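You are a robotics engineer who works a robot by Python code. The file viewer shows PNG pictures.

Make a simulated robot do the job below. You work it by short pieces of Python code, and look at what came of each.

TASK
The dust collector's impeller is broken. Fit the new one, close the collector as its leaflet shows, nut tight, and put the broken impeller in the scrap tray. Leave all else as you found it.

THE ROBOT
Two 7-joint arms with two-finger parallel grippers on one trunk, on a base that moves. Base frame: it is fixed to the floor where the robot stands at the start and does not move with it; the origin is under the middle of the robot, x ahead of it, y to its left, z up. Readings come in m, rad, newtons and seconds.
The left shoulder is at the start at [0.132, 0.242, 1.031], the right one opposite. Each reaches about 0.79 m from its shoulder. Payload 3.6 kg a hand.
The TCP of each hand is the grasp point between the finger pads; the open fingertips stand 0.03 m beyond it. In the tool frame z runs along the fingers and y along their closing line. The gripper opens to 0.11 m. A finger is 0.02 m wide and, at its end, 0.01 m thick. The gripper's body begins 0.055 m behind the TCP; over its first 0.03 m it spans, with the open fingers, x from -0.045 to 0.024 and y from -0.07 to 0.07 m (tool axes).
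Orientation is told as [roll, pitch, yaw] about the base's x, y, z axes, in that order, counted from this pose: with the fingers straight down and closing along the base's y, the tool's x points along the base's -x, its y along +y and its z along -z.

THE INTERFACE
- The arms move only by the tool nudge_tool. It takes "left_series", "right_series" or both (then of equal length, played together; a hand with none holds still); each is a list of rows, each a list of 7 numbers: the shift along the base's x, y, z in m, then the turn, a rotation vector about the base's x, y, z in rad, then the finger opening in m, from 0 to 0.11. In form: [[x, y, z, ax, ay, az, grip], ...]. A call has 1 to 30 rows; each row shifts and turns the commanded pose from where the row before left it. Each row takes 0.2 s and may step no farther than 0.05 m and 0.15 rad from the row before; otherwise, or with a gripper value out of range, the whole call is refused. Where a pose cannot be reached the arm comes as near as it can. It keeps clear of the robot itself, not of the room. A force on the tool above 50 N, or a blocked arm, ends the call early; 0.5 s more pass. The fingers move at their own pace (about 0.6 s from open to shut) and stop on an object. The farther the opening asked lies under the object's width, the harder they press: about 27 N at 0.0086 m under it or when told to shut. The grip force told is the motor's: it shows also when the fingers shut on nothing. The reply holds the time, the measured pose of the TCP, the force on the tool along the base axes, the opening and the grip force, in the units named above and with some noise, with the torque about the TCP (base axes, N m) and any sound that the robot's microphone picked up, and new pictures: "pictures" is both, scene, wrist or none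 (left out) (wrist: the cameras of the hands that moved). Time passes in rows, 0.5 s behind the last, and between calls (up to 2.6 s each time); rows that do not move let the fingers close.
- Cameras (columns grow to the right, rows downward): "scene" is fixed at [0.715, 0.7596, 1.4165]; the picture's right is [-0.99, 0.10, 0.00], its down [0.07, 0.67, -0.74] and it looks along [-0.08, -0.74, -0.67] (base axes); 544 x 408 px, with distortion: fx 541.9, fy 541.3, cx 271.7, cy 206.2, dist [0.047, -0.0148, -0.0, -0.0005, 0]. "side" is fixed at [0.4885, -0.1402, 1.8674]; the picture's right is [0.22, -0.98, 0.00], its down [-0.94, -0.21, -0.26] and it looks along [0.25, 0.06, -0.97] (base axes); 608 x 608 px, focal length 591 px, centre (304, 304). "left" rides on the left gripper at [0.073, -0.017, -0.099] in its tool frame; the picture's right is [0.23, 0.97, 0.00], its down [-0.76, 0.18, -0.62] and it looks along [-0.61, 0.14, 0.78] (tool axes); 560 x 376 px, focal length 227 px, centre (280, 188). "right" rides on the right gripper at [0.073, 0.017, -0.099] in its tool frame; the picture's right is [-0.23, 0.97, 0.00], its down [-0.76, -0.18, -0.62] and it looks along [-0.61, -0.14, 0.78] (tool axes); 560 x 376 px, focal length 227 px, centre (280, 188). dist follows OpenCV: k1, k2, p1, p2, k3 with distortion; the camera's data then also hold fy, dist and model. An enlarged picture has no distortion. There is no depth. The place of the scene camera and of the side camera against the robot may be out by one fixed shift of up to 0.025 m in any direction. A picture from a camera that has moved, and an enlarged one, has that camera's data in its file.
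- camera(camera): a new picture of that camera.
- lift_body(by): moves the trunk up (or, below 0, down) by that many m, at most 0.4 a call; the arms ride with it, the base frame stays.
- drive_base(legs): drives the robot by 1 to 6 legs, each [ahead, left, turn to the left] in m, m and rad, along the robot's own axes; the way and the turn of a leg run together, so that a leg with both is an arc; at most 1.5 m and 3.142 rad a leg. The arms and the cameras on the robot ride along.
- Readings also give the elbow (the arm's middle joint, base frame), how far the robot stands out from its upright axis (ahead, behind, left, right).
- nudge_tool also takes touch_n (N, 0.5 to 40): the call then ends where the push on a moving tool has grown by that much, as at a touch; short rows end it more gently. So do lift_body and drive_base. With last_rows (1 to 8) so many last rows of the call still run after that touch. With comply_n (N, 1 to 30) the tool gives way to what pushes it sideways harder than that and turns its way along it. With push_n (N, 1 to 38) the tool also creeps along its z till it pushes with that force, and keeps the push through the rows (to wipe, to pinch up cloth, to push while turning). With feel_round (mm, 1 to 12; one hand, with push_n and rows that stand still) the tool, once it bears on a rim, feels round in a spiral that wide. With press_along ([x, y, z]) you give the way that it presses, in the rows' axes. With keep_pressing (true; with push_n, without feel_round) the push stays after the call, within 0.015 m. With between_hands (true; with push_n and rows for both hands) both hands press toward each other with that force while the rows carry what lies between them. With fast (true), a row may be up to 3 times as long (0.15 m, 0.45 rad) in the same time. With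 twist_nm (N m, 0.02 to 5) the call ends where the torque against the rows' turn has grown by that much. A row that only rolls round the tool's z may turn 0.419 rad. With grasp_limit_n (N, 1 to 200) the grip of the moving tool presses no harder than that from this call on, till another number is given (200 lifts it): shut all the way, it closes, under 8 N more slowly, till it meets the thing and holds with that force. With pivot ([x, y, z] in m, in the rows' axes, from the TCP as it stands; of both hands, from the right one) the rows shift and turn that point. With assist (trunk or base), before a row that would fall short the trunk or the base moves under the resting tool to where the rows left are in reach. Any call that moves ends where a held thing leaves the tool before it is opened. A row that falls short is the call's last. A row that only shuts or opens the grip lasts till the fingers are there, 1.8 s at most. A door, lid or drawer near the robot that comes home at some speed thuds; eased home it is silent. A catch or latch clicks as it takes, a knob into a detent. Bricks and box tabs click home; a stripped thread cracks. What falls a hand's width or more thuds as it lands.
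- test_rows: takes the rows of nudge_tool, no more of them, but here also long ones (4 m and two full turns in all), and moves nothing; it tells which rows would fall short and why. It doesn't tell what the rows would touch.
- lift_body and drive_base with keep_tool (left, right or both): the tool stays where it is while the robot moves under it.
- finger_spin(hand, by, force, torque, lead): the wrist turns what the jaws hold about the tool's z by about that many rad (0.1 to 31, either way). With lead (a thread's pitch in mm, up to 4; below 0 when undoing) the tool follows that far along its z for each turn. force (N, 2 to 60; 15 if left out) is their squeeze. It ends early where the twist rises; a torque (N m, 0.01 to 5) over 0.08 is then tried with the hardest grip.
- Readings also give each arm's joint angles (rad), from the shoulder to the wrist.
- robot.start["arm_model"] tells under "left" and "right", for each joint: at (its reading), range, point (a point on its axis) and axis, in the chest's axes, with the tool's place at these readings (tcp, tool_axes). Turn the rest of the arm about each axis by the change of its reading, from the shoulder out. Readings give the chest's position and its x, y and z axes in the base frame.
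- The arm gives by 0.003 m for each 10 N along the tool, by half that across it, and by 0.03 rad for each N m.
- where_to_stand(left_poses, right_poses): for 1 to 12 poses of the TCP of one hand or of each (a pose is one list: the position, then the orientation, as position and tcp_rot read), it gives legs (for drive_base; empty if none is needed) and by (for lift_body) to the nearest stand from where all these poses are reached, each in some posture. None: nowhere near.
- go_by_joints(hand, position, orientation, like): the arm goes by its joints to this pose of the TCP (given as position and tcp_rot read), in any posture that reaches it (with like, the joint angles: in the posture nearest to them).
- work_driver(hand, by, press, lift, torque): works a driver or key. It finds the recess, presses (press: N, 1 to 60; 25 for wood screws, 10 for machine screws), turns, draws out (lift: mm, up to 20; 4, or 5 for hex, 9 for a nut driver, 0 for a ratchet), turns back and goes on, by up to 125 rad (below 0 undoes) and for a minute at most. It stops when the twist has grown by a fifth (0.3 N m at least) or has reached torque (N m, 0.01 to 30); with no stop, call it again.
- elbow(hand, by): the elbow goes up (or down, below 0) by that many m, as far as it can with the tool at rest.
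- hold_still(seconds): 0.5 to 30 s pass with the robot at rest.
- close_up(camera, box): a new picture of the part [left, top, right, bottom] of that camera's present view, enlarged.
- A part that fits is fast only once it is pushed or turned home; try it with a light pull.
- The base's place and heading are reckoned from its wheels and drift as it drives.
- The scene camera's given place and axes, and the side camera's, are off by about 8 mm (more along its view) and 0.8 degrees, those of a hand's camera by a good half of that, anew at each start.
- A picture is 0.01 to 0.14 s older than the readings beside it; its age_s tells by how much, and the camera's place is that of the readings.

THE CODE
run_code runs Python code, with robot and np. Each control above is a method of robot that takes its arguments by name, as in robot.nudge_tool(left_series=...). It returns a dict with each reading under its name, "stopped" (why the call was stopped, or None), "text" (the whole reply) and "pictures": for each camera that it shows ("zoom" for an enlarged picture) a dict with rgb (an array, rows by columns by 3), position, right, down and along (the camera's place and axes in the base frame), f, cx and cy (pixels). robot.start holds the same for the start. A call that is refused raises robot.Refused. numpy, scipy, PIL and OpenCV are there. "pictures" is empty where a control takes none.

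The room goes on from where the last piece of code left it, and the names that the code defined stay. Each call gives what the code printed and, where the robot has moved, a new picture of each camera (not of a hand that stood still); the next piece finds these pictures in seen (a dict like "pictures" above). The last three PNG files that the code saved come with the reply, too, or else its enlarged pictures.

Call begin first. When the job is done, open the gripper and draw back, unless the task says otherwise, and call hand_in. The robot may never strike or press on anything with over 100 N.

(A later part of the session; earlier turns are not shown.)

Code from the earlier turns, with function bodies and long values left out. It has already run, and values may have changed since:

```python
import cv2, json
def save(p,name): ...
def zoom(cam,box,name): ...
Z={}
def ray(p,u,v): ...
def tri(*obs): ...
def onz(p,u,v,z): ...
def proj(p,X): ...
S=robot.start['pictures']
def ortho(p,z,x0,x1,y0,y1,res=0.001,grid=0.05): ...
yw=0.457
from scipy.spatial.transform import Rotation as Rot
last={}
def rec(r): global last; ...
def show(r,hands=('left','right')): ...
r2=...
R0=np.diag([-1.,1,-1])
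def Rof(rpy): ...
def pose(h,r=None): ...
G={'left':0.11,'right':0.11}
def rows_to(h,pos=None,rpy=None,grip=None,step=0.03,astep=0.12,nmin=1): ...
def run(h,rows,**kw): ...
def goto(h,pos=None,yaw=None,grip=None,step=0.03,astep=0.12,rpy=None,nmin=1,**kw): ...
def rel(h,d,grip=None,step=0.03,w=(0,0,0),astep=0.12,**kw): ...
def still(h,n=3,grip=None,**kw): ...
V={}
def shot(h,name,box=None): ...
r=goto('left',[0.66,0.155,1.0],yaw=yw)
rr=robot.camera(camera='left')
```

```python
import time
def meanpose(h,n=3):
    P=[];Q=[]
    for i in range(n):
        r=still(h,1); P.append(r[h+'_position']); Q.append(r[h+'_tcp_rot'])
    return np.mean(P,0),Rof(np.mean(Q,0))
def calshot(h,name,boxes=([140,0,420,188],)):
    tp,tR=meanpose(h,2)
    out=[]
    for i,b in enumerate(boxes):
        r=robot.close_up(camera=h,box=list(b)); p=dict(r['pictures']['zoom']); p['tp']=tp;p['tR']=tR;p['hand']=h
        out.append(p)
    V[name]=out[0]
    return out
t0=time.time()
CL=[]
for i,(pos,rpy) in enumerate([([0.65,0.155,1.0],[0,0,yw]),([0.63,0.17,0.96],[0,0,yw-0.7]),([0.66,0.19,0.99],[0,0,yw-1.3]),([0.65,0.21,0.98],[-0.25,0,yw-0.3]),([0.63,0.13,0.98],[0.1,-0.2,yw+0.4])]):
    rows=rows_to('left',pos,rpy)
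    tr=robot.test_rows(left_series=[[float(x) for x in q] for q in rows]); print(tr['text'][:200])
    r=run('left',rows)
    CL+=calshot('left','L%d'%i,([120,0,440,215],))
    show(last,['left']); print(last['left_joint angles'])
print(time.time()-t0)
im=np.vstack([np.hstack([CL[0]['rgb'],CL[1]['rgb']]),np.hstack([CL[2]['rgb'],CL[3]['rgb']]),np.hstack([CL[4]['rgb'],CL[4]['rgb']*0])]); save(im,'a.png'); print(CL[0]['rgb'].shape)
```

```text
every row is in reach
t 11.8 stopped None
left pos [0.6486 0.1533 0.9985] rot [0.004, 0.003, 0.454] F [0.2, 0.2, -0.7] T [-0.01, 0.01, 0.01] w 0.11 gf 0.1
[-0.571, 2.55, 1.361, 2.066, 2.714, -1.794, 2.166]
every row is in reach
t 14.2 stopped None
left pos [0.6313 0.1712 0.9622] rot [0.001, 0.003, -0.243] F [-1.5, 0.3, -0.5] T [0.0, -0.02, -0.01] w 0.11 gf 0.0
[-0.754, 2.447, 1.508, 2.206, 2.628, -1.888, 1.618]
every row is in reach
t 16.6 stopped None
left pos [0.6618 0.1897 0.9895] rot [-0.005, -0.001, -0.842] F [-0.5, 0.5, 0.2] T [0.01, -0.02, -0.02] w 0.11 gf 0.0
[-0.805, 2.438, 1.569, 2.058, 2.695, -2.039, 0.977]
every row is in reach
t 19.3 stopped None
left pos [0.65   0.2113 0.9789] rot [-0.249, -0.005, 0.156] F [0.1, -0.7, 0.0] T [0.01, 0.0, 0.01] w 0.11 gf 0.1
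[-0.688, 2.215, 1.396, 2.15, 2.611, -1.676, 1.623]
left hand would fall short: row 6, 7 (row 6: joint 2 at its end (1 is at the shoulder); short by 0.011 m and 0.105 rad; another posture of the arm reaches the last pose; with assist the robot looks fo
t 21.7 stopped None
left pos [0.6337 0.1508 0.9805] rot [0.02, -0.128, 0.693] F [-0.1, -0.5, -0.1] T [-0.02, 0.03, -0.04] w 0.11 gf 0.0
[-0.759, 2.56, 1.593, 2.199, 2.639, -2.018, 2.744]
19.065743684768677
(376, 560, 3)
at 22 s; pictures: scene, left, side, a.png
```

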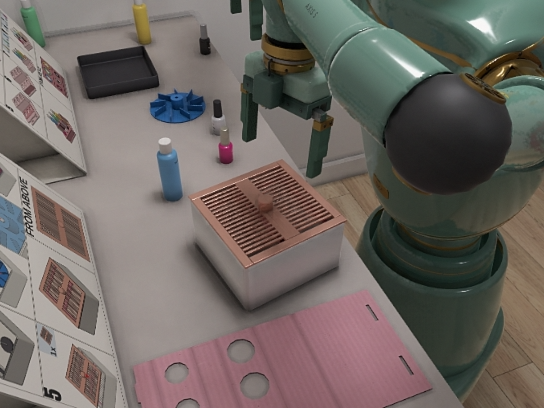

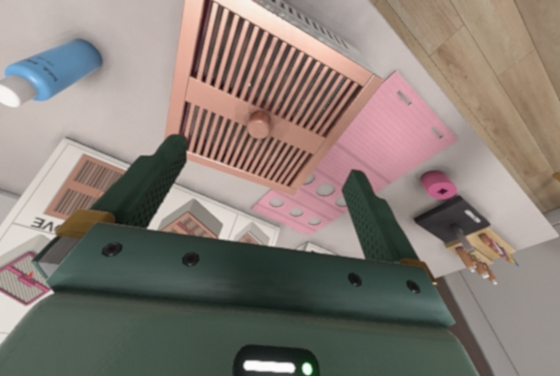

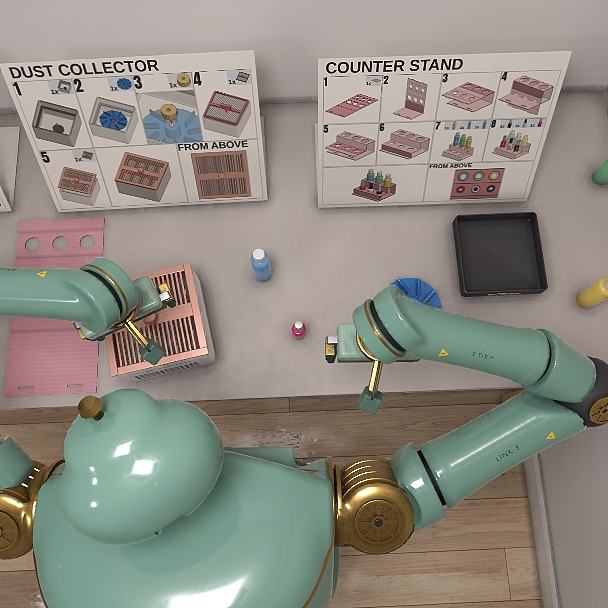

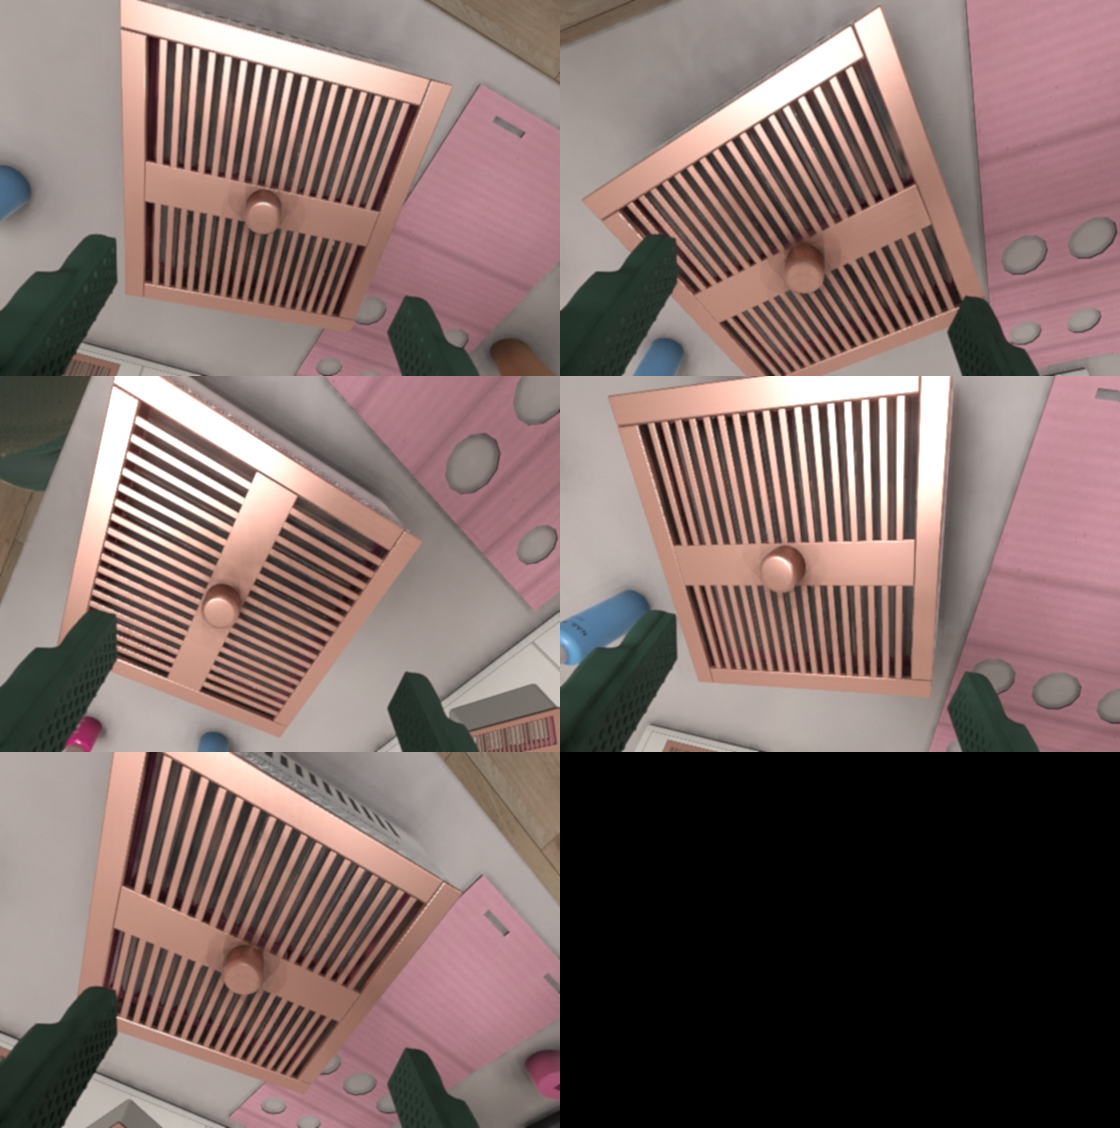

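```python
from scipy.optimize import least_squares
def nomcam(h):
    p=robot.start['pictures'][h]; tp,tR=pose(h,robot.start)
    return None
def mk(t,r,d,a):
    M=np.array([r,d,a],float).T; U,_,Vt=np.linalg.svd(M); return np.array(t,float),U@Vt
NOM={'left':mk([0.073,-0.017,-0.099],[0.23,0.97,0],[-0.76,0.18,-0.62],[-0.61,0.14,0.78]),
     'right':mk([0.073,0.017,-0.099],[-0.23,0.97,0],[-0.76,-0.18,-0.62],[-0.61,-0.14,0.78])}
# nominal from the pictures' data
ts=[];Rs=[]
for p in CL:
    M=np.array([p['right'],p['down'],p['along']]).T
    ts.append(p['tR'].T@(p['position']-p['tp'])); Rs.append(p['tR'].T@M)
print(np.array(ts)); print(np.mean(Rs,0), NOM['left'][1])
for p,Rr in zip(CL,Rs): print(Rot.from_matrix(Rr@NOM['left'][1].T).as_rotvec())
CAL={h:NOM[h] for h in NOM}
def fix(p,cal=None,dp=None):
    t,Rc=cal or CAL[p['hand']]
    tp,tR=p['tp'],p['tR']
    if dp is not None: tp=tp+dp[:3]; tR=Rot.from_rotvec(dp[3:]).as_matrix()@tR
    q=dict(p); M=tR@Rc; q['position']=tp+tR@t; q['right'],q['down'],q['along']=M.T
    return q
def BA(h,views,obs,X0,sig=0.7,fing=None):
    # obs: list of (view idx, point idx,u,v)
    nv=len(views); X0=np.array(X0); obs=np.array(obs,float)
    vi=obs[:,0].astype(int); pi=obs[:,1].astype(int)
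    def cal(x): return NOM[h][0]+x[:3],Rot.from_rotvec(x[3:6]).as_matrix()@NOM[h][1]
    def f(x):
        c=cal(x); D=x[6:6+6*nv].reshape(nv,6); X=x[6+6*nv:].reshape(-1,3); res=[]
        for k in range(nv):
            q=fix(views[k],c,D[k]); m=vi==k
            d=X[pi[m]]-q['position']; z=d@q['along']
            res.append((q['cx']+q['f']*(d@q['right'])/z-obs[m,2])/sig); res.append((q['cy']+q['f']*(d@q['down'])/z-obs[m,3])/sig)
        res+= [x[:3]/0.004,x[3:6]/0.008,(D[:,:3]/0.0005).ravel(),(D[:,3:]/0.0012).ravel()]
        return np.concatenate(res)
    x0=np.concatenate([np.zeros(6+6*nv),X0.ravel()])
    s=least_squares(f,x0,loss='soft_l1',x_scale=0.001)
    cov=np.linalg.pinv(s.jac.T@s.jac)
    print('cal',s.x[:6],'sd',np.sqrt(np.diag(cov)[:6]),'rms',np.sqrt(np.mean(s.fun[:2*len(obs)]**2))*sig)
    print('pose corr',s.x[6:6+6*nv].reshape(nv,6))
    return cal(s.x),s.x[6+6*nv:].reshape(-1,3),s.x[6:6+6*nv].reshape(nv,6)
obs=[(0,1,451,84),(0,2,352,330),(0,3,126,294),(0,4,262,218),(1,0,23,200),(1,1,320,6),(1,4,245,276),(2,2,421,165),(2,3,280,361),(2,4,219,236),(3,0,50,20),(3,3,139,305),(3,2,370,321),(3,4,222,198),(4,1,461,140),(4,2,305,341),(4,4,242,225)]
X0=[[0.624,0.056,0.874],[0.55,0.2077,0.874],[0.6997,0.2816,0.874],[0.7759,0.1297,0.874],[0.6627,0.1687,0.892]]
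c,X,D=BA('left',CL,obs,X0,1.0)
print(X, X[:4].mean(0))
CAL['left']=c
zl=X[:4,2].mean(); cx,cy=X[:4,:2].mean(0)
O=[ortho(fix(p,None,D[i]),zl,cx-0.13,cx+0.13,cy-0.13,cy+0.13,0.0005,0) for i,p in enumerate(CL)]
save(np.vstack([np.hstack(O[:3]),np.hstack(O[3:]+[np.mean(O,0).astype(np.uint8)])]),'a.png')
```

```text
[[ 0.0697 -0.017  -0.0994]
 [ 0.0723 -0.0159 -0.0993]
 [ 0.0745 -0.0152 -0.0979]
 [ 0.0731 -0.017  -0.0982]
 [ 0.0717 -0.0185 -0.0967]]
[[ 0.2277 -0.7609 -0.6076]
 [ 0.9737  0.178   0.142 ]
 [ 0.0001 -0.624   0.7814]] [[ 0.2293 -0.7605 -0.6075]
 [ 0.9734  0.1802  0.1417]
 [ 0.0017 -0.6238  0.7816]]
[-0.003  -0.0008 -0.0002]
[ 0.0016 -0.0008  0.0005]
[-0.0015  0.0004  0.0026]
[-0.0023 -0.0007  0.002 ]
[-0.003   0.0024  0.003 ]
cal [ 0.0125  0.0027 -0.0007 -0.0049 -0.003   0.002 ] sd [0.0028 0.0019 0.0036 0.0072 0.0076 0.008 ] rms 0.7634417884534275
pose corr [[ 0.0003  0.0009  0.0005  0.0005 -0.0002 -0.0004]
 [ 0.0003 -0.0004  0.0001 -0.0002 -0.0002  0.    ]
 [-0.      0.0003 -0.0002  0.0001  0.0001 -0.    ]
 [-0.0006 -0.0002 -0.0002 -0.0001  0.0004  0.0001]
 [-0.0001 -0.0002 -0.0001 -0.0001 -0.      0.0001]]
[[0.6214 0.0417 0.8561]
 [0.5442 0.1942 0.8565]
 [0.6929 0.2689 0.8622]
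 [0.7708 0.1194 0.8605]
 [0.6585 0.1572 0.8745]] [0.6573 0.1561 0.8588]
at 22 s; pictures: a.png
```

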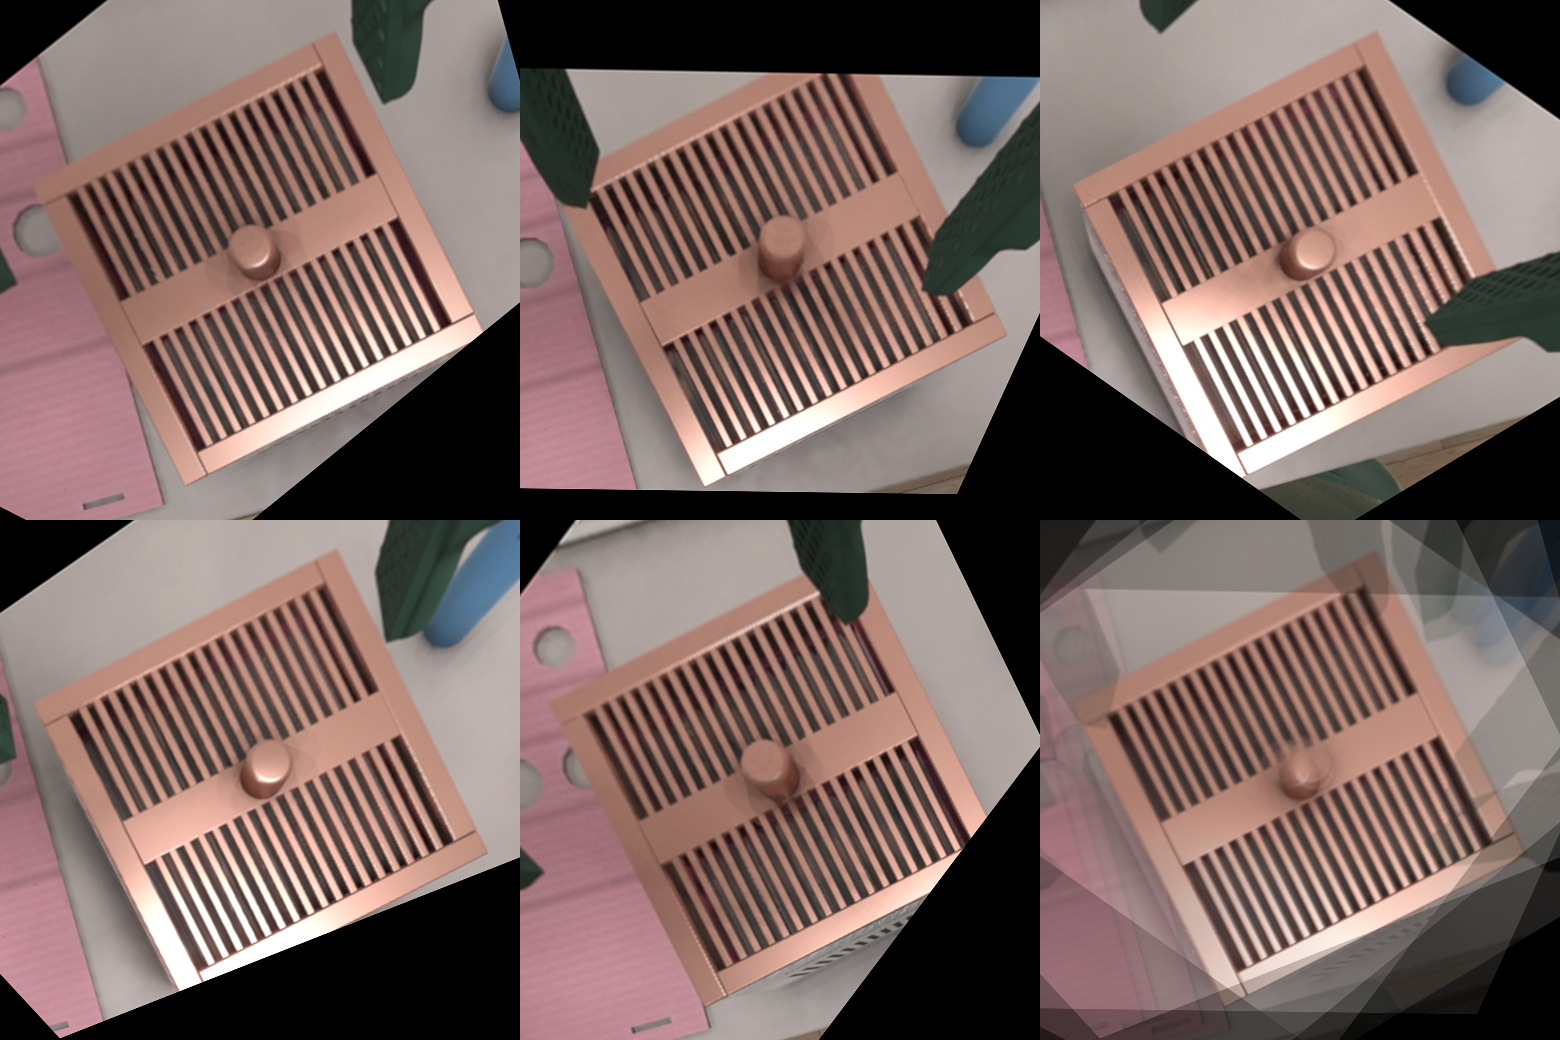

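```python
r=goto('left',[0.65,0.165,0.99],yaw=yw-0.3)
P=[];Q=[];C=[]
for i in range(8):
    r=still('left',1); P.append(r['left_position']);Q.append(r['left_tcp_rot'])
    C.append(robot.camera(camera='left')['pictures']['left']['position'])
print(np.array(P),np.array(Q),np.array(C))
def tproj(p,X,cal):
    t,Rc=cal; d=Rc.T@(np.array(X)-t); return np.array([p['cx']+p['f']*d[0]/d[2],p['cy']+p['f']*d[1]/d[2]])
def drawf(p,cal,w,col,im):
    for s in(-1,1):
        pts=[[0.01,s*w/2,0.03],[-0.01,s*w/2,0.03],[-0.01,s*w/2,-0.02],[0.01,s*w/2,-0.02],[0.01,s*w/2,0.03],[0.01,s*(w/2+0.01),0.03],[0.01,s*(w/2+0.01),0.01]]
        uv=np.array([tproj(p,x,cal) for x in pts]); cv2.polylines(im,[np.round(uv*16).astype(np.int32)],False,col,1,cv2.LINE_AA,4)
    return im
ims=[]
for nm,b in (('f1',[120,120,215,184]),('f2',[320,155,415,219])):
    p=shot('left',nm,b); im=np.clip(p['rgb']*1.8,0,255).astype(np.uint8)
    drawf(p,NOM['left'],0.11,(255,0,0),im); drawf(p,CAL['left'],0.11,(0,0,255),im); ims.append(im)
save(np.hstack(ims),'a.png')
```

```text
[[0.6505 0.1642 0.9896]
 [0.6506 0.1642 0.9896]
 [0.6506 0.1642 0.9896]
 [0.6506 0.1642 0.9896]
 [0.6506 0.1642 0.9896]
 [0.6506 0.1642 0.9896]
 [0.6506 0.1642 0.9896]
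 [0.6506 0.1642 0.9896]] [[-0.002 -0.002  0.16 ]
 [-0.002 -0.002  0.16 ]
 [-0.002 -0.002  0.16 ]
 [-0.002 -0.002  0.16 ]
 [-0.002 -0.002  0.16 ]
 [-0.002 -0.002  0.16 ]
 [-0.002 -0.002  0.16 ]
 [-0.002 -0.002  0.16 ]] [[0.5819 0.1367 1.0878]
 [0.582  0.1367 1.0877]
 [0.582  0.1367 1.0877]
 [0.582  0.1367 1.0877]
 [0.582  0.1367 1.0877]
 [0.582  0.1367 1.0877]
 [0.582  0.1367 1.0877]
 [0.582  0.1367 1.0877]]
at 26 s; pictures: scene, left, side, f1.png, f2.png, a.png
```

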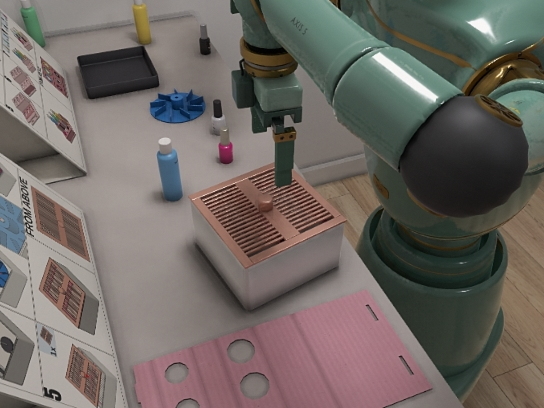

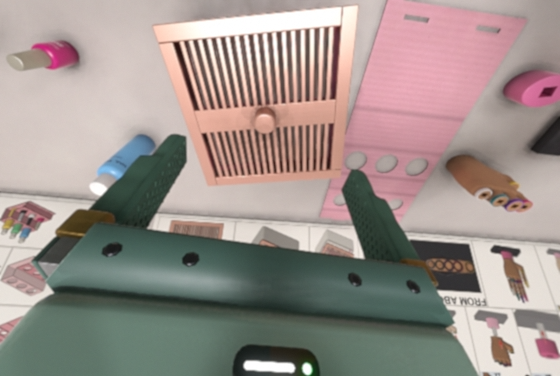

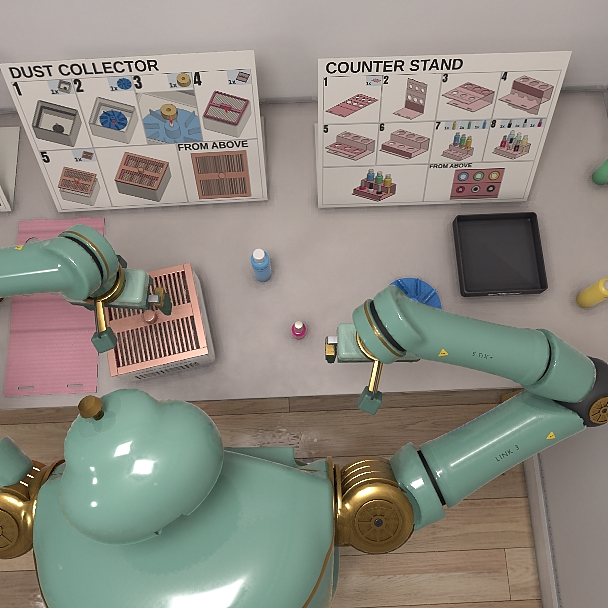

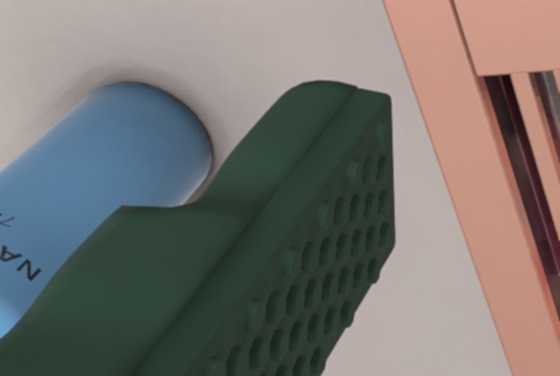

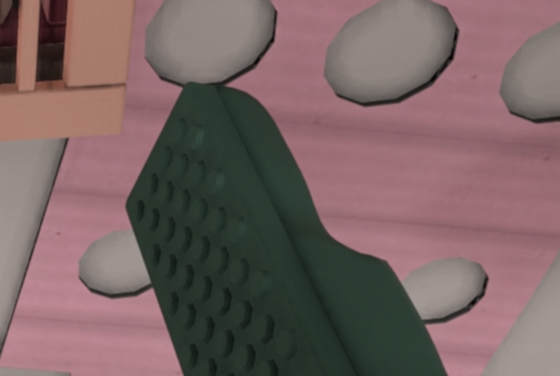

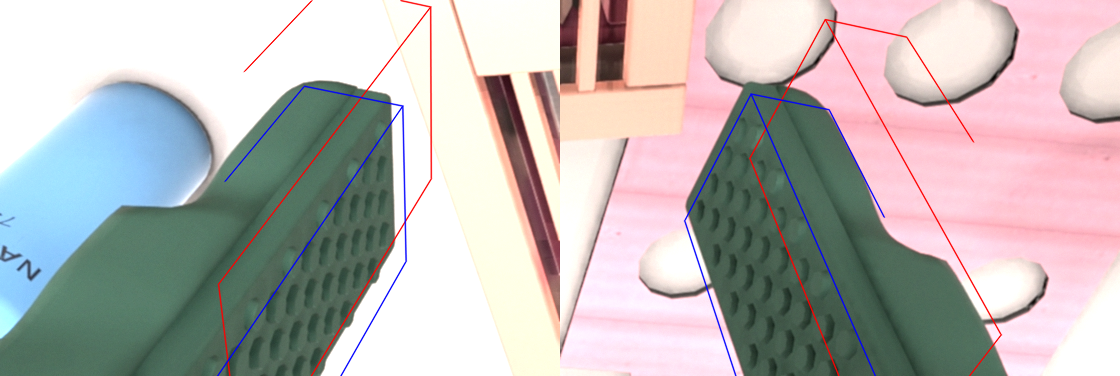

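```python
def campose(p):
    M=np.array([p['right'],p['down'],p['along']]).T
    tR=M@NOMX[p['hand']][1].T; U,_,Vt=np.linalg.svd(tR); tR=U@Vt
    return p['position']-tR@NOMX[p['hand']][0],tR
def exact(s):
    a=np.array([-0.6076,-s*0.142,0.7814]); r_=np.array([-s*0.2277,0.9737,0]); d=np.cross(a,r_)
    return mk([0.073,s*0.017,-0.099],r_,d,a)
NOMX={'left':exact(-1),'right':exact(1)}
NOM=NOMX
for p in CL:
    tp,tR=campose(p); print(tp,p['tp'],Rot.from_matrix(tR@R0).as_euler('xyz'),Rot.from_matrix(p['tR']@R0).as_euler('xyz'))
def dense(views,Ds,z,cx,cy,half=0.1,res=0.0004,maskf=None,n=60,win=14,srch=5):
    Q=[fix(p,None,Ds[i]) for i,p in enumerate(views)]
    O=[ortho(q,z,cx-half,cx+half,cy-half,cy+half,res,0) for q in Q]
    Gs=[cv2.GaussianBlur(o[:,:,0].astype(np.float32),(0,0),1) for o in O]
    ref=0
    H=O[0].shape[0]
    ii,jj=np.mgrid[:H,:O[0].shape[1]]
    mask=maskf(cx+half-ii*res,cy+half-jj*res).astype(np.uint8)
    mask[:win+srch+1]=0;mask[-win-srch-1:]=0;mask[:,:win+srch+1]=0;mask[:,-win-srch-1:]=0
    pts=cv2.goodFeaturesToTrack(Gs[ref],n,0.05,18,mask=mask,blockSize=9)[:,0].astype(int)
    obs=[];X0=[]
    for (c,r_) in pts:
        T=Gs[ref][r_-win:r_+win+1,c-win:c+win+1]; ob=[]
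        for k in range(len(views)):
            Wn=Gs[k][r_-win-srch:r_+win+srch+1,c-win-srch:c+win+srch+1]
            if Wn.min()<3: continue
            m=cv2.matchTemplate(Wn,T,cv2.TM_CCOEFF_NORMED); a,b=np.unravel_index(m.argmax(),m.shape)
            if m[a,b]<0.85 or a in(0,2*srch) or b in(0,2*srch): continue
            da=0.5*(m[a-1,b]-m[a+1,b])/(m[a-1,b]-2*m[a,b]+m[a+1,b]); db=0.5*(m[a,b-1]-m[a,b+1])/(m[a,b-1]-2*m[a,b]+m[a,b+1])
            Xk=[cx+half-(r_+a+da-srch)*res,cy+half-(c+b+db-srch)*res,z]
            ob.append((k,len(X0),*proj(Q[k],Xk)))
        if len(ob)>=3: obs+=ob; X0.append([cx+half-r_*res,cy+half-c*res,z])
    return obs,X0
def BA2(h,views,obs,X0,sig=0.7,fing=(),sp=0.0007,sr=0.0015,flat=0.0004,quiet=False):
    nv=len(views); X0=np.array(X0); obs=np.array(obs,float)
    vi=obs[:,0].astype(int); pi=obs[:,1].astype(int)
    def cal(x): return NOM[h][0]+x[:3],Rot.from_rotvec(x[3:6]).as_matrix()@NOM[h][1]
    def f(x):
        c=cal(x); D=x[6:6+6*nv].reshape(nv,6); X=x[6+6*nv:].reshape(-1,3); res=[]
        for k in range(nv):
            q=fix(views[k],c,D[k]); m=vi==k
            d=X[pi[m]]-q['position']; z=d@q['along']
            res.append((q['cx']+q['f']*(d@q['right'])/z-obs[m,2])/sig); res.append((q['cy']+q['f']*(d@q['down'])/z-obs[m,3])/sig)
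        res+= [x[:3]/0.006,x[3:6]/0.01,(D[:,:3]/sp).ravel(),(D[:,3:]/sr).ravel(),(X[:,2]-X[:,2].mean())/flat]
        for p,Xf,uv in fing: res.append((tproj(p,Xf,c)-uv)/4)
        return np.concatenate(res)
    x0=np.concatenate([np.zeros(6+6*nv),X0.ravel()])
    x0[:3]=CAL[h][0]-NOM[h][0]; x0[3:6]=Rot.from_matrix(CAL[h][1]@NOM[h][1].T).as_rotvec()
    s=least_squares(f,x0,loss='soft_l1',x_scale=0.001)
    cov=np.linalg.pinv(s.jac.T@s.jac)
    print('cal',s.x[:6],'sd',np.sqrt(np.diag(cov)[:6]),'rms',np.sqrt(np.mean(s.fun[:2*len(obs)]**2))*sig,'cost',s.cost, 'fing',s.fun[-2*len(fing):]*4)
    print('pose corr',s.x[6:6+6*nv].reshape(nv,6)*1000)
    return cal(s.x),s.x[6+6*nv:].reshape(-1,3),s.x[6:6+6*nv].reshape(nv,6)
def lidmask(x,y):
    u=(x-cx)*np.cos(yw)+(y-cy)*np.sin(yw); v=-(x-cx)*np.sin(yw)+(y-cy)*np.cos(yw)
    return (abs(u)<0.078)&(abs(v)<0.078)&(np.hypot(u,v)>0.03)
obs,X0=dense(CL,D,zl,cx,cy,maskf=lidmask)
print(len(obs),len(X0))
FL_=[(V['f1'],[0.01,-0.055,0.03],np.array([391,94])),(V['f1'],[-0.01,-0.055,0.03],np.array([394,243])),(V['f2'],[0.01,0.055,0.03],np.array([186,82])),(V['f2'],[-0.01,0.055,0.03],np.array([126,206]))]
cA,XA,DA=BA2('left',CL,obs,X0,0.5,FL_); print(XA[:,2].mean())
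CL2=[]
for p in CL:
    q=dict(p); q['tp'],q['tR']=campose(p); CL2.append(q)
cB,XB,DB=BA2('left',CL2,obs,X0,0.5,FL_); print(XB[:,2].mean())
```

```text
[0.6515 0.155  0.9989] [0.6485 0.1533 0.9985] [0.0053 0.0021 0.4558] [0.004 0.003 0.454]
[0.6323 0.1719 0.9625] [0.6313 0.1713 0.9622] [-0.0023  0.0021 -0.2419] [ 0.001  0.003 -0.243]
[0.6621 0.192  0.9883] [0.6618 0.1897 0.9894] [-0.0062 -0.0012 -0.8435] [-0.006  -0.0015 -0.8425]
[0.65   0.2112 0.9782] [0.6501 0.2113 0.9789] [-0.2483 -0.0059  0.1559] [-0.249 -0.005  0.156]
[0.6356 0.1506 0.9782] [0.6336 0.1507 0.9806] [ 0.0215 -0.1257  0.6917] [ 0.02  -0.128  0.693]
245 51
cal [ 0.0098  0.0038 -0.0013 -0.0032  0.0053  0.002 ] sd [0.0006 0.0007 0.0007 0.0018 0.0018 0.0054] rms 0.16977470687962076 cost 36.928046295418724 fing [ 0.8737 -3.9409  1.8869  5.6085  3.2474 -2.0977 -3.0367  3.5161]
pose corr [[ 0.581   0.9001  0.7669 -0.3286 -0.4614  1.7087]
 [ 0.2908 -0.64    0.0475  0.5772 -0.306  -0.0077]
 [-0.564   0.4177 -0.5835 -0.468   0.8548 -0.4441]
 [-1.1214 -0.2409  0.3935  1.3733  1.1076 -0.1163]
 [ 0.3561 -0.2215 -0.6086 -0.1203 -0.5617 -1.0555]]
0.860929855714199
cal [ 0.0095  0.0035 -0.0013 -0.0035  0.0051 -0.003 ] sd [0.0006 0.0006 0.0007 0.0019 0.0019 0.0052] rms 0.17200555531271575 cost 38.47470615545968 fing [-0.307  -8.2552 -0.091   1.7713  2.0238 -1.9428 -4.8968  3.4589]
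pose corr [[-0.8004 -0.3585 -0.2601 -1.511   0.3658  0.2168]
 [ 0.3915 -0.2452 -1.1306  2.4352 -0.1678 -1.1506]
 [ 0.3479 -0.2248 -0.1191 -1.1215  0.5887  0.425 ]
 [-0.0918  0.9078  0.4745  1.278   0.8142  0.2594]
 [-0.0353  0.2204  0.9503  0.2657 -1.7098  0.0995]]
0.8590828014265994
at 26 s; pictures: none, as the robot has not moved
```

```python
def avgpose(p):
    q=dict(p); tp,tR=campose(p)
    q['tp']=(tp+p['tp'])/2; q['tR']=Rot.from_matrix([tR,p['tR']]).mean().as_matrix(); return q
CL3=[avgpose(p) for p in CL]
cC,XC,DC=BA2('left',CL3,obs,X0,0.5,FL_); CAL['left']=cC; zl=XC[:,2].mean(); print(zl)
Q=[fix(p,None,DC[i]) for i,p in enumerate(CL3)]
man=[(0,1,451,84),(0,2,352,330),(0,3,126,294),(0,4,262,218),(1,0,23,200),(1,1,320,6),(1,4,245,276),(2,2,421,165),(2,3,280,361),(2,4,219,236),(3,0,50,20),(3,3,139,305),(3,2,370,321),(3,4,222,198),(4,1,461,140),(4,2,305,341),(4,4,242,225)]
LC=np.array([np.mean([onz(Q[k],u,v,zl) for k,j,u,v in man if j==i],0) for i in range(4)])
print(LC,LC.mean(0),[np.linalg.norm(LC[i]-LC[i-1]) for i in range(4)],np.arctan2(*(LC[2]-LC[1]+LC[3]-LC[0])[1::-1]))
print(tri(*[(Q[k],u,v) for k,j,u,v in man if j==4]))
def shot(h,name,box=None,sv=True):
    r=robot.camera(camera=h) if box is None else robot.close_up(camera=h,box=[int(b) for b in box])
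    p=dict(r['pictures'][h if box is None else 'zoom'])
    if h in('left','right'):
        p['tp'],p['tR']=pose(h); p['hand']=h
        p=fix(avgpose(p))
    V[name]=p
    if sv: save(p,name+'.png')
    return p
YW=float(np.arctan2(*(LC[2]-LC[1]+LC[3]-LC[0])[1::-1])); C0=LC.mean(0)
print(robot.test_rows(left_series=[[float(x) for x in q] for q in rows_to('left',[C0[0],C0[1],0.89],[0,0,YW])])['text'])
```

```text
cal [ 0.0096  0.0036 -0.0013 -0.0034  0.0052 -0.0005] sd [0.0006 0.0007 0.0007 0.0018 0.0018 0.0054] rms 0.1708315700577608 cost 34.49735651315122 fing [ 0.2085 -6.3812  0.8238  3.4666  2.7721 -2.2227 -3.8569  3.3237]
pose corr [[-0.0594  0.1982  0.229  -0.7627 -0.0405  0.9537]
 [ 0.3981 -0.483  -0.5344  1.3091 -0.2254 -0.5943]
 [-0.065   0.022  -0.3587 -0.8024  0.7388 -0.0096]
 [-0.549   0.2411  0.4329  1.3432  1.0184  0.0638]
 [ 0.2199 -0.0432  0.1623  0.07   -1.1212 -0.4645]]
0.8601008868663594
[[0.6214 0.0462 0.8601]
 [0.5462 0.1942 0.8601]
 [0.6945 0.2706 0.8601]
 [0.7713 0.1211 0.8601]] [0.6583 0.158  0.8601] [np.float64(0.16761604665910693), np.float64(0.16595267113291626), np.float64(0.16685799580371533), np.float64(0.1680450659115184)] 0.46962747127508725
(array([0.6593, 0.1584, 0.8753]), [0.0006, 0.0003, 0.0013, 0.0016, 0.0004])
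every row is in reach
at 26 s; pictures: scene, side
```

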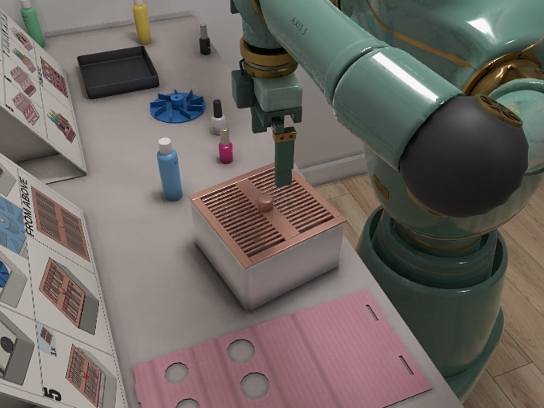

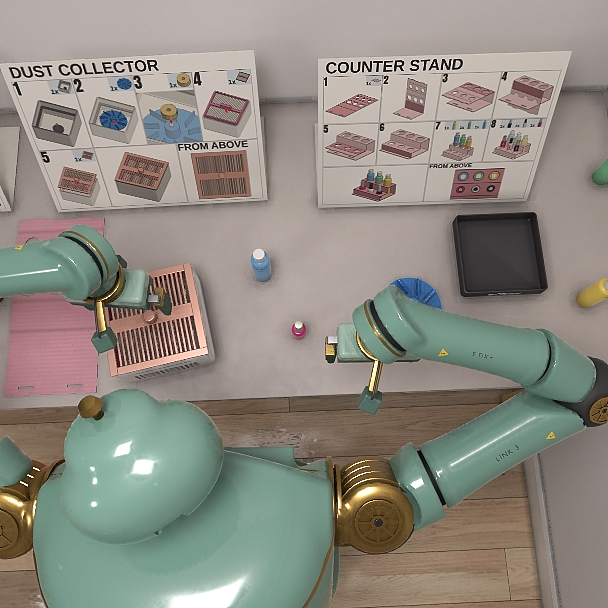

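```python
r=goto('left',[0.6,0.45,1.02],yaw=0.24)
CR=[]
for i,(pos,rpy) in enumerate([([0.65,0.14,1.0],[0,0,YW]),([0.63,0.13,0.965],[0,0,YW+0.6]),([0.66,0.13,0.99],[0,0,YW+1.3]),([0.66,0.10,0.98],[0.25,0,YW+0.4]),([0.63,0.15,0.98],[0.0,-0.15,YW-0.4])]):
    rows=rows_to('right',pos,rpy)
    tr=robot.test_rows(right_series=[[float(x) for x in q] for q in rows]); print(tr['text'][:200])
    if 'every row' not in tr['text']: continue
    r=run('right',rows)
    CR+=calshot('right','R%d'%i,([120,0,440,215],))
    show(last,['right']); print(last['right_joint angles'])
CR=[avgpose(p) for p in CR]
ims=[p['rgb'] for p in CR]
while len(ims)<6: ims.append(ims[0]*0)
save(np.vstack([np.hstack(ims[i:i+2]) for i in (0,2,4)]),'a.png')
a=shot('right','g1',[145,155,240,219],sv=False); b=shot('right','g2',[335,115,430,179],sv=False)
save(np.hstack([a['rgb'],b['rgb']]),'b.png')
```

```text
every row is in reach
t 32.7 stopped None
right pos [0.6522 0.1393 1.0003] rot [0.006, -0.002, 0.469] F [0.4, 0.4, -0.5] T [0.01, 0.03, 0.02] w 0.11 gf 0.1
[2.238, -0.08, -1.407, 1.524, -1.953, 2.112, -2.436]
every row is in reach
t 34.9 stopped None
right pos [0.6299 0.1284 0.9646] rot [-0.004, 0.0, 1.071] F [0.7, 0.6, 0.3] T [0.01, 0.01, 0.01] w 0.11 gf 0.0
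[2.197, -0.065, -1.452, 1.665, -1.927, 2.009, -2.882]
right hand would fall short: row 2, 3, 4, 5, 6 (row 2: joint 7 at its end (1 is at the shoulder); short by 0.005 m and 0.087 rad; another posture of the arm reaches the last pose; with assist the robo
every row is in reach
t 36.5 stopped None
right pos [0.66   0.1021 0.9795] rot [0.249, 0.002, 0.871] F [1.0, 0.0, -0.4] T [-0.03, -0.04, 0.0] w 0.11 gf 0.1
[2.061, 0.138, -1.309, 1.728, -1.869, 1.969, -2.761]
every row is in reach
t 39.1 stopped None
right pos [0.6304 0.1491 0.9795] rot [0.001, -0.155, 0.064] F [0.5, -0.2, -0.2] T [-0.03, -0.02, -0.01] w 0.11 gf 0.0
[2.26, -0.152, -1.407, 1.62, -2.084, 2.124, -1.899]
at 39 s; pictures: scene, right, left, side, a.png, b.png
```

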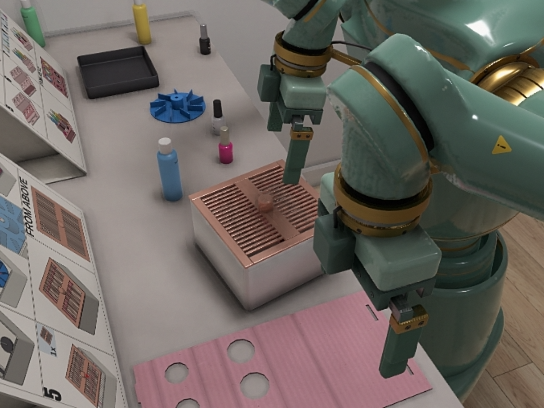

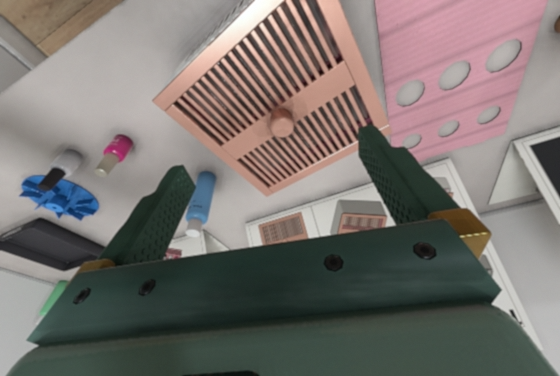

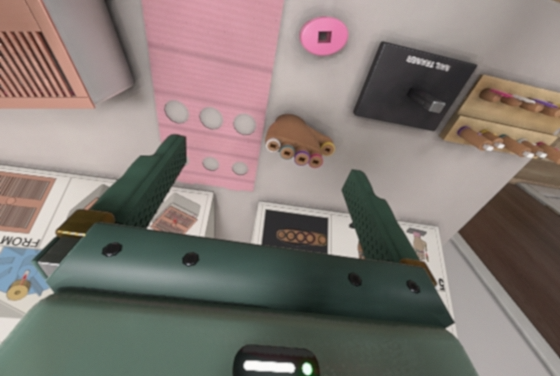

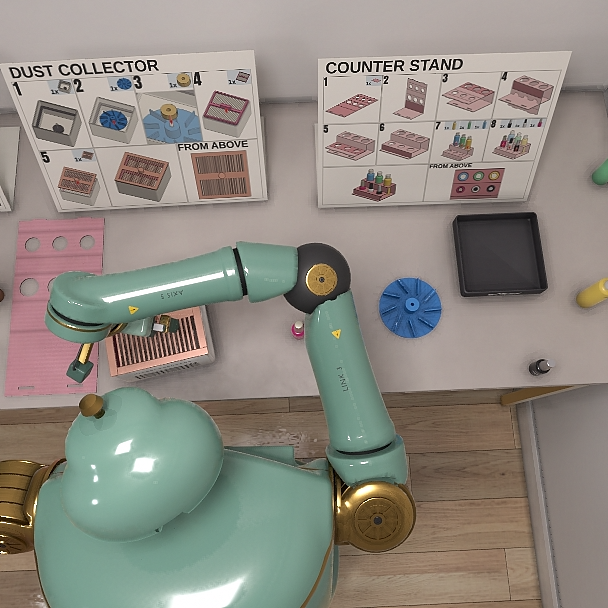

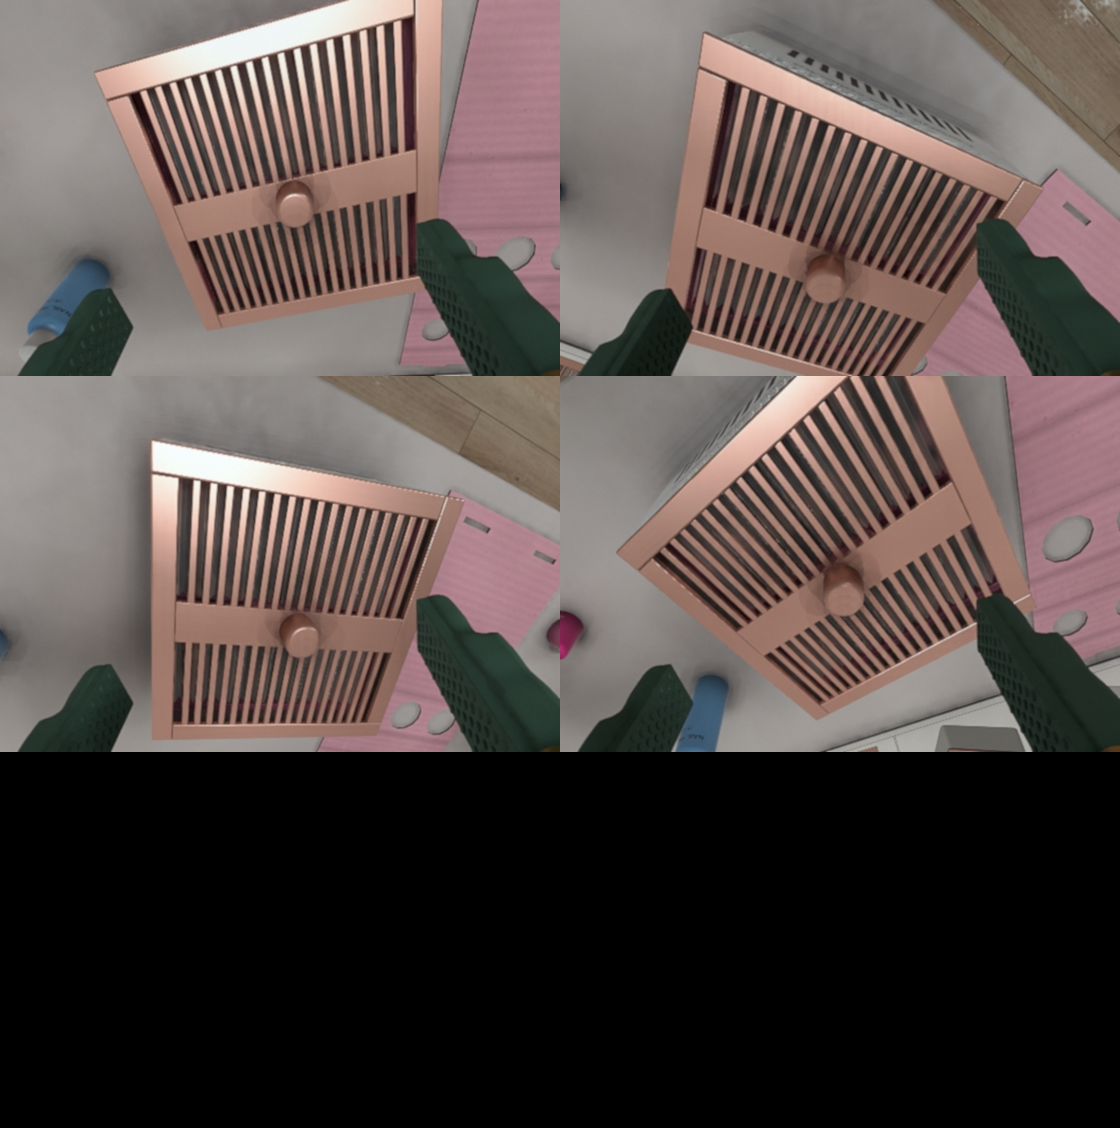

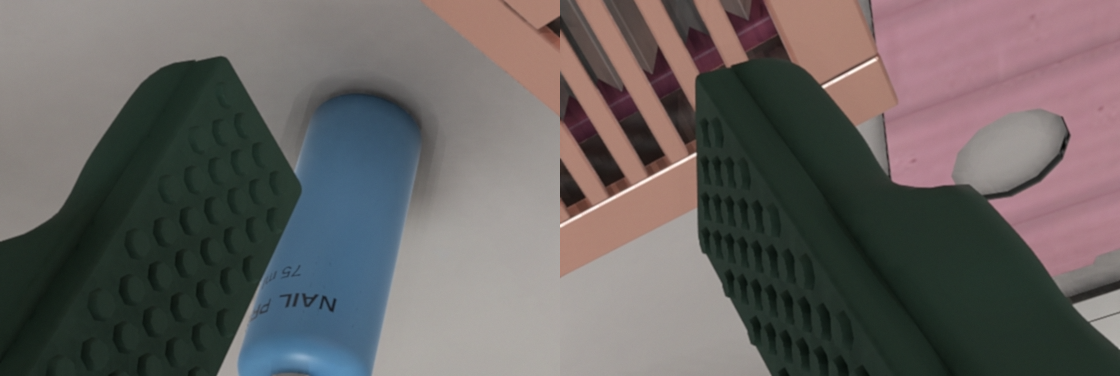

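```python
manR=[(0,0,95,72),(0,3,207,329),(1,0,144,32),(1,1,482,186),(2,0,152,64),(2,1,464,124),(2,3,152,363),(2,2,376,360),(3,0,56,176),(3,3,258,343),(3,2,475,232)]
FR_=[(V['g1'],[0.01,-0.055,0.03],np.array([226,55])),(V['g1'],[-0.01,-0.055,0.03],np.array([302,188])),(V['g2'],[0.01,0.055,0.03],np.array([136,75])),(V['g2'],[-0.01,0.055,0.03],np.array([140,248]))]
c,X,D=BA2('right',CR,manR,LC,1.0,FR_); CAL['right']=c; print(X)
zr=X[:,2].mean(); cx,cy=X[:,:2].mean(0)
obsR,X0R=dense(CR,D,zr,cx,cy,maskf=lidmask); print(len(obsR),len(X0R))
c,XR,DR=BA2('right',CR,obsR,X0R,0.5,FR_); CAL['right']=c; zr=XR[:,2].mean()
Q=[fix(p,None,DR[i]) for i,p in enumerate(CR)]
RC=np.array([np.mean([onz(Q[k],u,v,zr) for k,j,u,v in manR if j==i],0) for i in range(4)])
print(RC,RC.mean(0),RC-LC)
# fixed cameras: shift so that the lid's corners fit
def shifted(p,x):
    q=dict(p); Rm=Rot.from_rotvec(x[3:]).as_matrix(); q['position']=np.array(p['position'])+x[:3]
    for k in('right','down','along'): q[k]=Rm@np.array(p[k])
    return q
sp=[(518,434),(108,530),(48,142),(442,54)]; cp=[(301,22),(457,168),(218,284),(75,110)]
FX={}
for nm,p,uv in(('side',Z['side_box'],sp),('scene',Z['scene_box'],cp)):
    s=least_squares(lambda x:np.concatenate([np.concatenate([proj(shifted(p,x),LC[i])-uv[i] for i in range(4)]),x[:3]/0.02,x[3:]/0.01]),np.zeros(6),x_scale=0.01)
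    FX[nm]=s.x; print(nm,s.x,s.fun[:8])
print('imp',tri((shifted(Z['side_imp'],FX['side']),318.5,300),(shifted(Z['scene_imp'],FX['scene']),251,143)))
print('card',tri((shifted(S['side'],FX['side']),97,392),(shifted(S['scene'],FX['scene']),367,291)))
```

```text
cal [-0.0005  0.0067  0.0051  0.0022  0.0041 -0.0038] sd [0.0009 0.0012 0.0008 0.0065 0.0067 0.0058] rms 0.42125690852982495 cost 5.055894073489134 fing [-1.4373 -2.9728  3.9225  3.7803  0.2365 -0.1558 -0.772  -0.1365]
pose corr [[-0.274   0.2083 -0.0797  0.1667  0.1506 -0.075 ]
 [ 0.4439  0.4871  0.2109  0.2543 -0.1032 -0.3   ]
 [-0.2182 -0.7002 -0.1011 -0.407  -0.037   0.7099]
 [ 0.0893 -0.1056 -0.0227 -0.0119 -0.1228 -0.2042]]
[[0.62   0.0442 0.8594]
 [0.545  0.1932 0.8593]
 [0.6954 0.2691 0.8593]
 [0.7702 0.1195 0.8592]]
189 49
cal [-0.0002  0.0056  0.0049 -0.0045  0.0027 -0.0064] sd [0.0005 0.0006 0.0006 0.0022 0.0022 0.005 ] rms 0.10664210577506483 cost 13.016943549876885 fing [-0.9905 -2.3391  4.1238  4.4957  0.5231 -0.3021 -1.0719 -0.9406]
pose corr [[-0.2522  0.2741 -0.8773  0.2683  0.7742 -0.2628]
 [ 0.4896  0.6574  0.0131  0.175  -0.5427 -0.0202]
 [ 0.0706 -0.5645  0.5471 -0.2417  0.099   0.023 ]
 [-0.2486 -0.3253  0.1041 -0.0418 -0.2928  0.2508]]
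[[0.6199 0.0448 0.8598]
 [0.5445 0.1939 0.8598]
 [0.6953 0.2705 0.8598]
 [0.7694 0.1204 0.8598]] [0.6573 0.1574 0.8598] [[-0.0015 -0.0014 -0.0003]
 [-0.0017 -0.0002 -0.0003]
 [ 0.0008 -0.0001 -0.0003]
 [-0.0019 -0.0007 -0.0003]]
side [-0.0096 -0.0071 -0.0161 -0.0056 -0.0096  0.0162] [-1.2299  0.5464  1.2876 -0.423  -1.1087  0.7799  1.0504 -0.8967]
scene [ 0.0041 -0.0243 -0.0183  0.0076  0.0101 -0.0033] [-0.0013  0.2711  0.2246 -0.5089 -0.5737 -0.0302  0.4132  0.3113]
imp (array([ 0.8078, -0.2845,  0.7852]), [0.0036, 0.0036])
card (array([0.5179, 0.2455, 0.7589]), [0.0017, 0.0017])
at 39 s; pictures: none, as the robot has not moved
```

```python
def chk(h,pos,rpy):
    t=robot.test_rows(**{h+'_series':[[float(x) for x in q] for q in rows_to(h,pos,rpy)][:30]})['text']; print(t[:300]); return 'every row' in t
C0=(LC.mean(0)+RC.mean(0))/2; YW=0.467; ZT=0.759
chk('right',[0.84,-0.12,1.0],[0,0,0.24])
r=goto('right',[0.84,-0.12,1.0],yaw=0.24)
p=shot('right','rA',[60,0,500,295],sv=False)
save(np.hstack([ortho(p,ZT,0.62,1.1,-0.45,0.1,0.0008),ortho(shifted(S['side'],FX['side']),ZT,0.62,1.1,-0.45,0.1,0.0008)]),'a.png')
```

```text
every row is in reach
at 42 s; pictures: scene, right, side, a.png
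```

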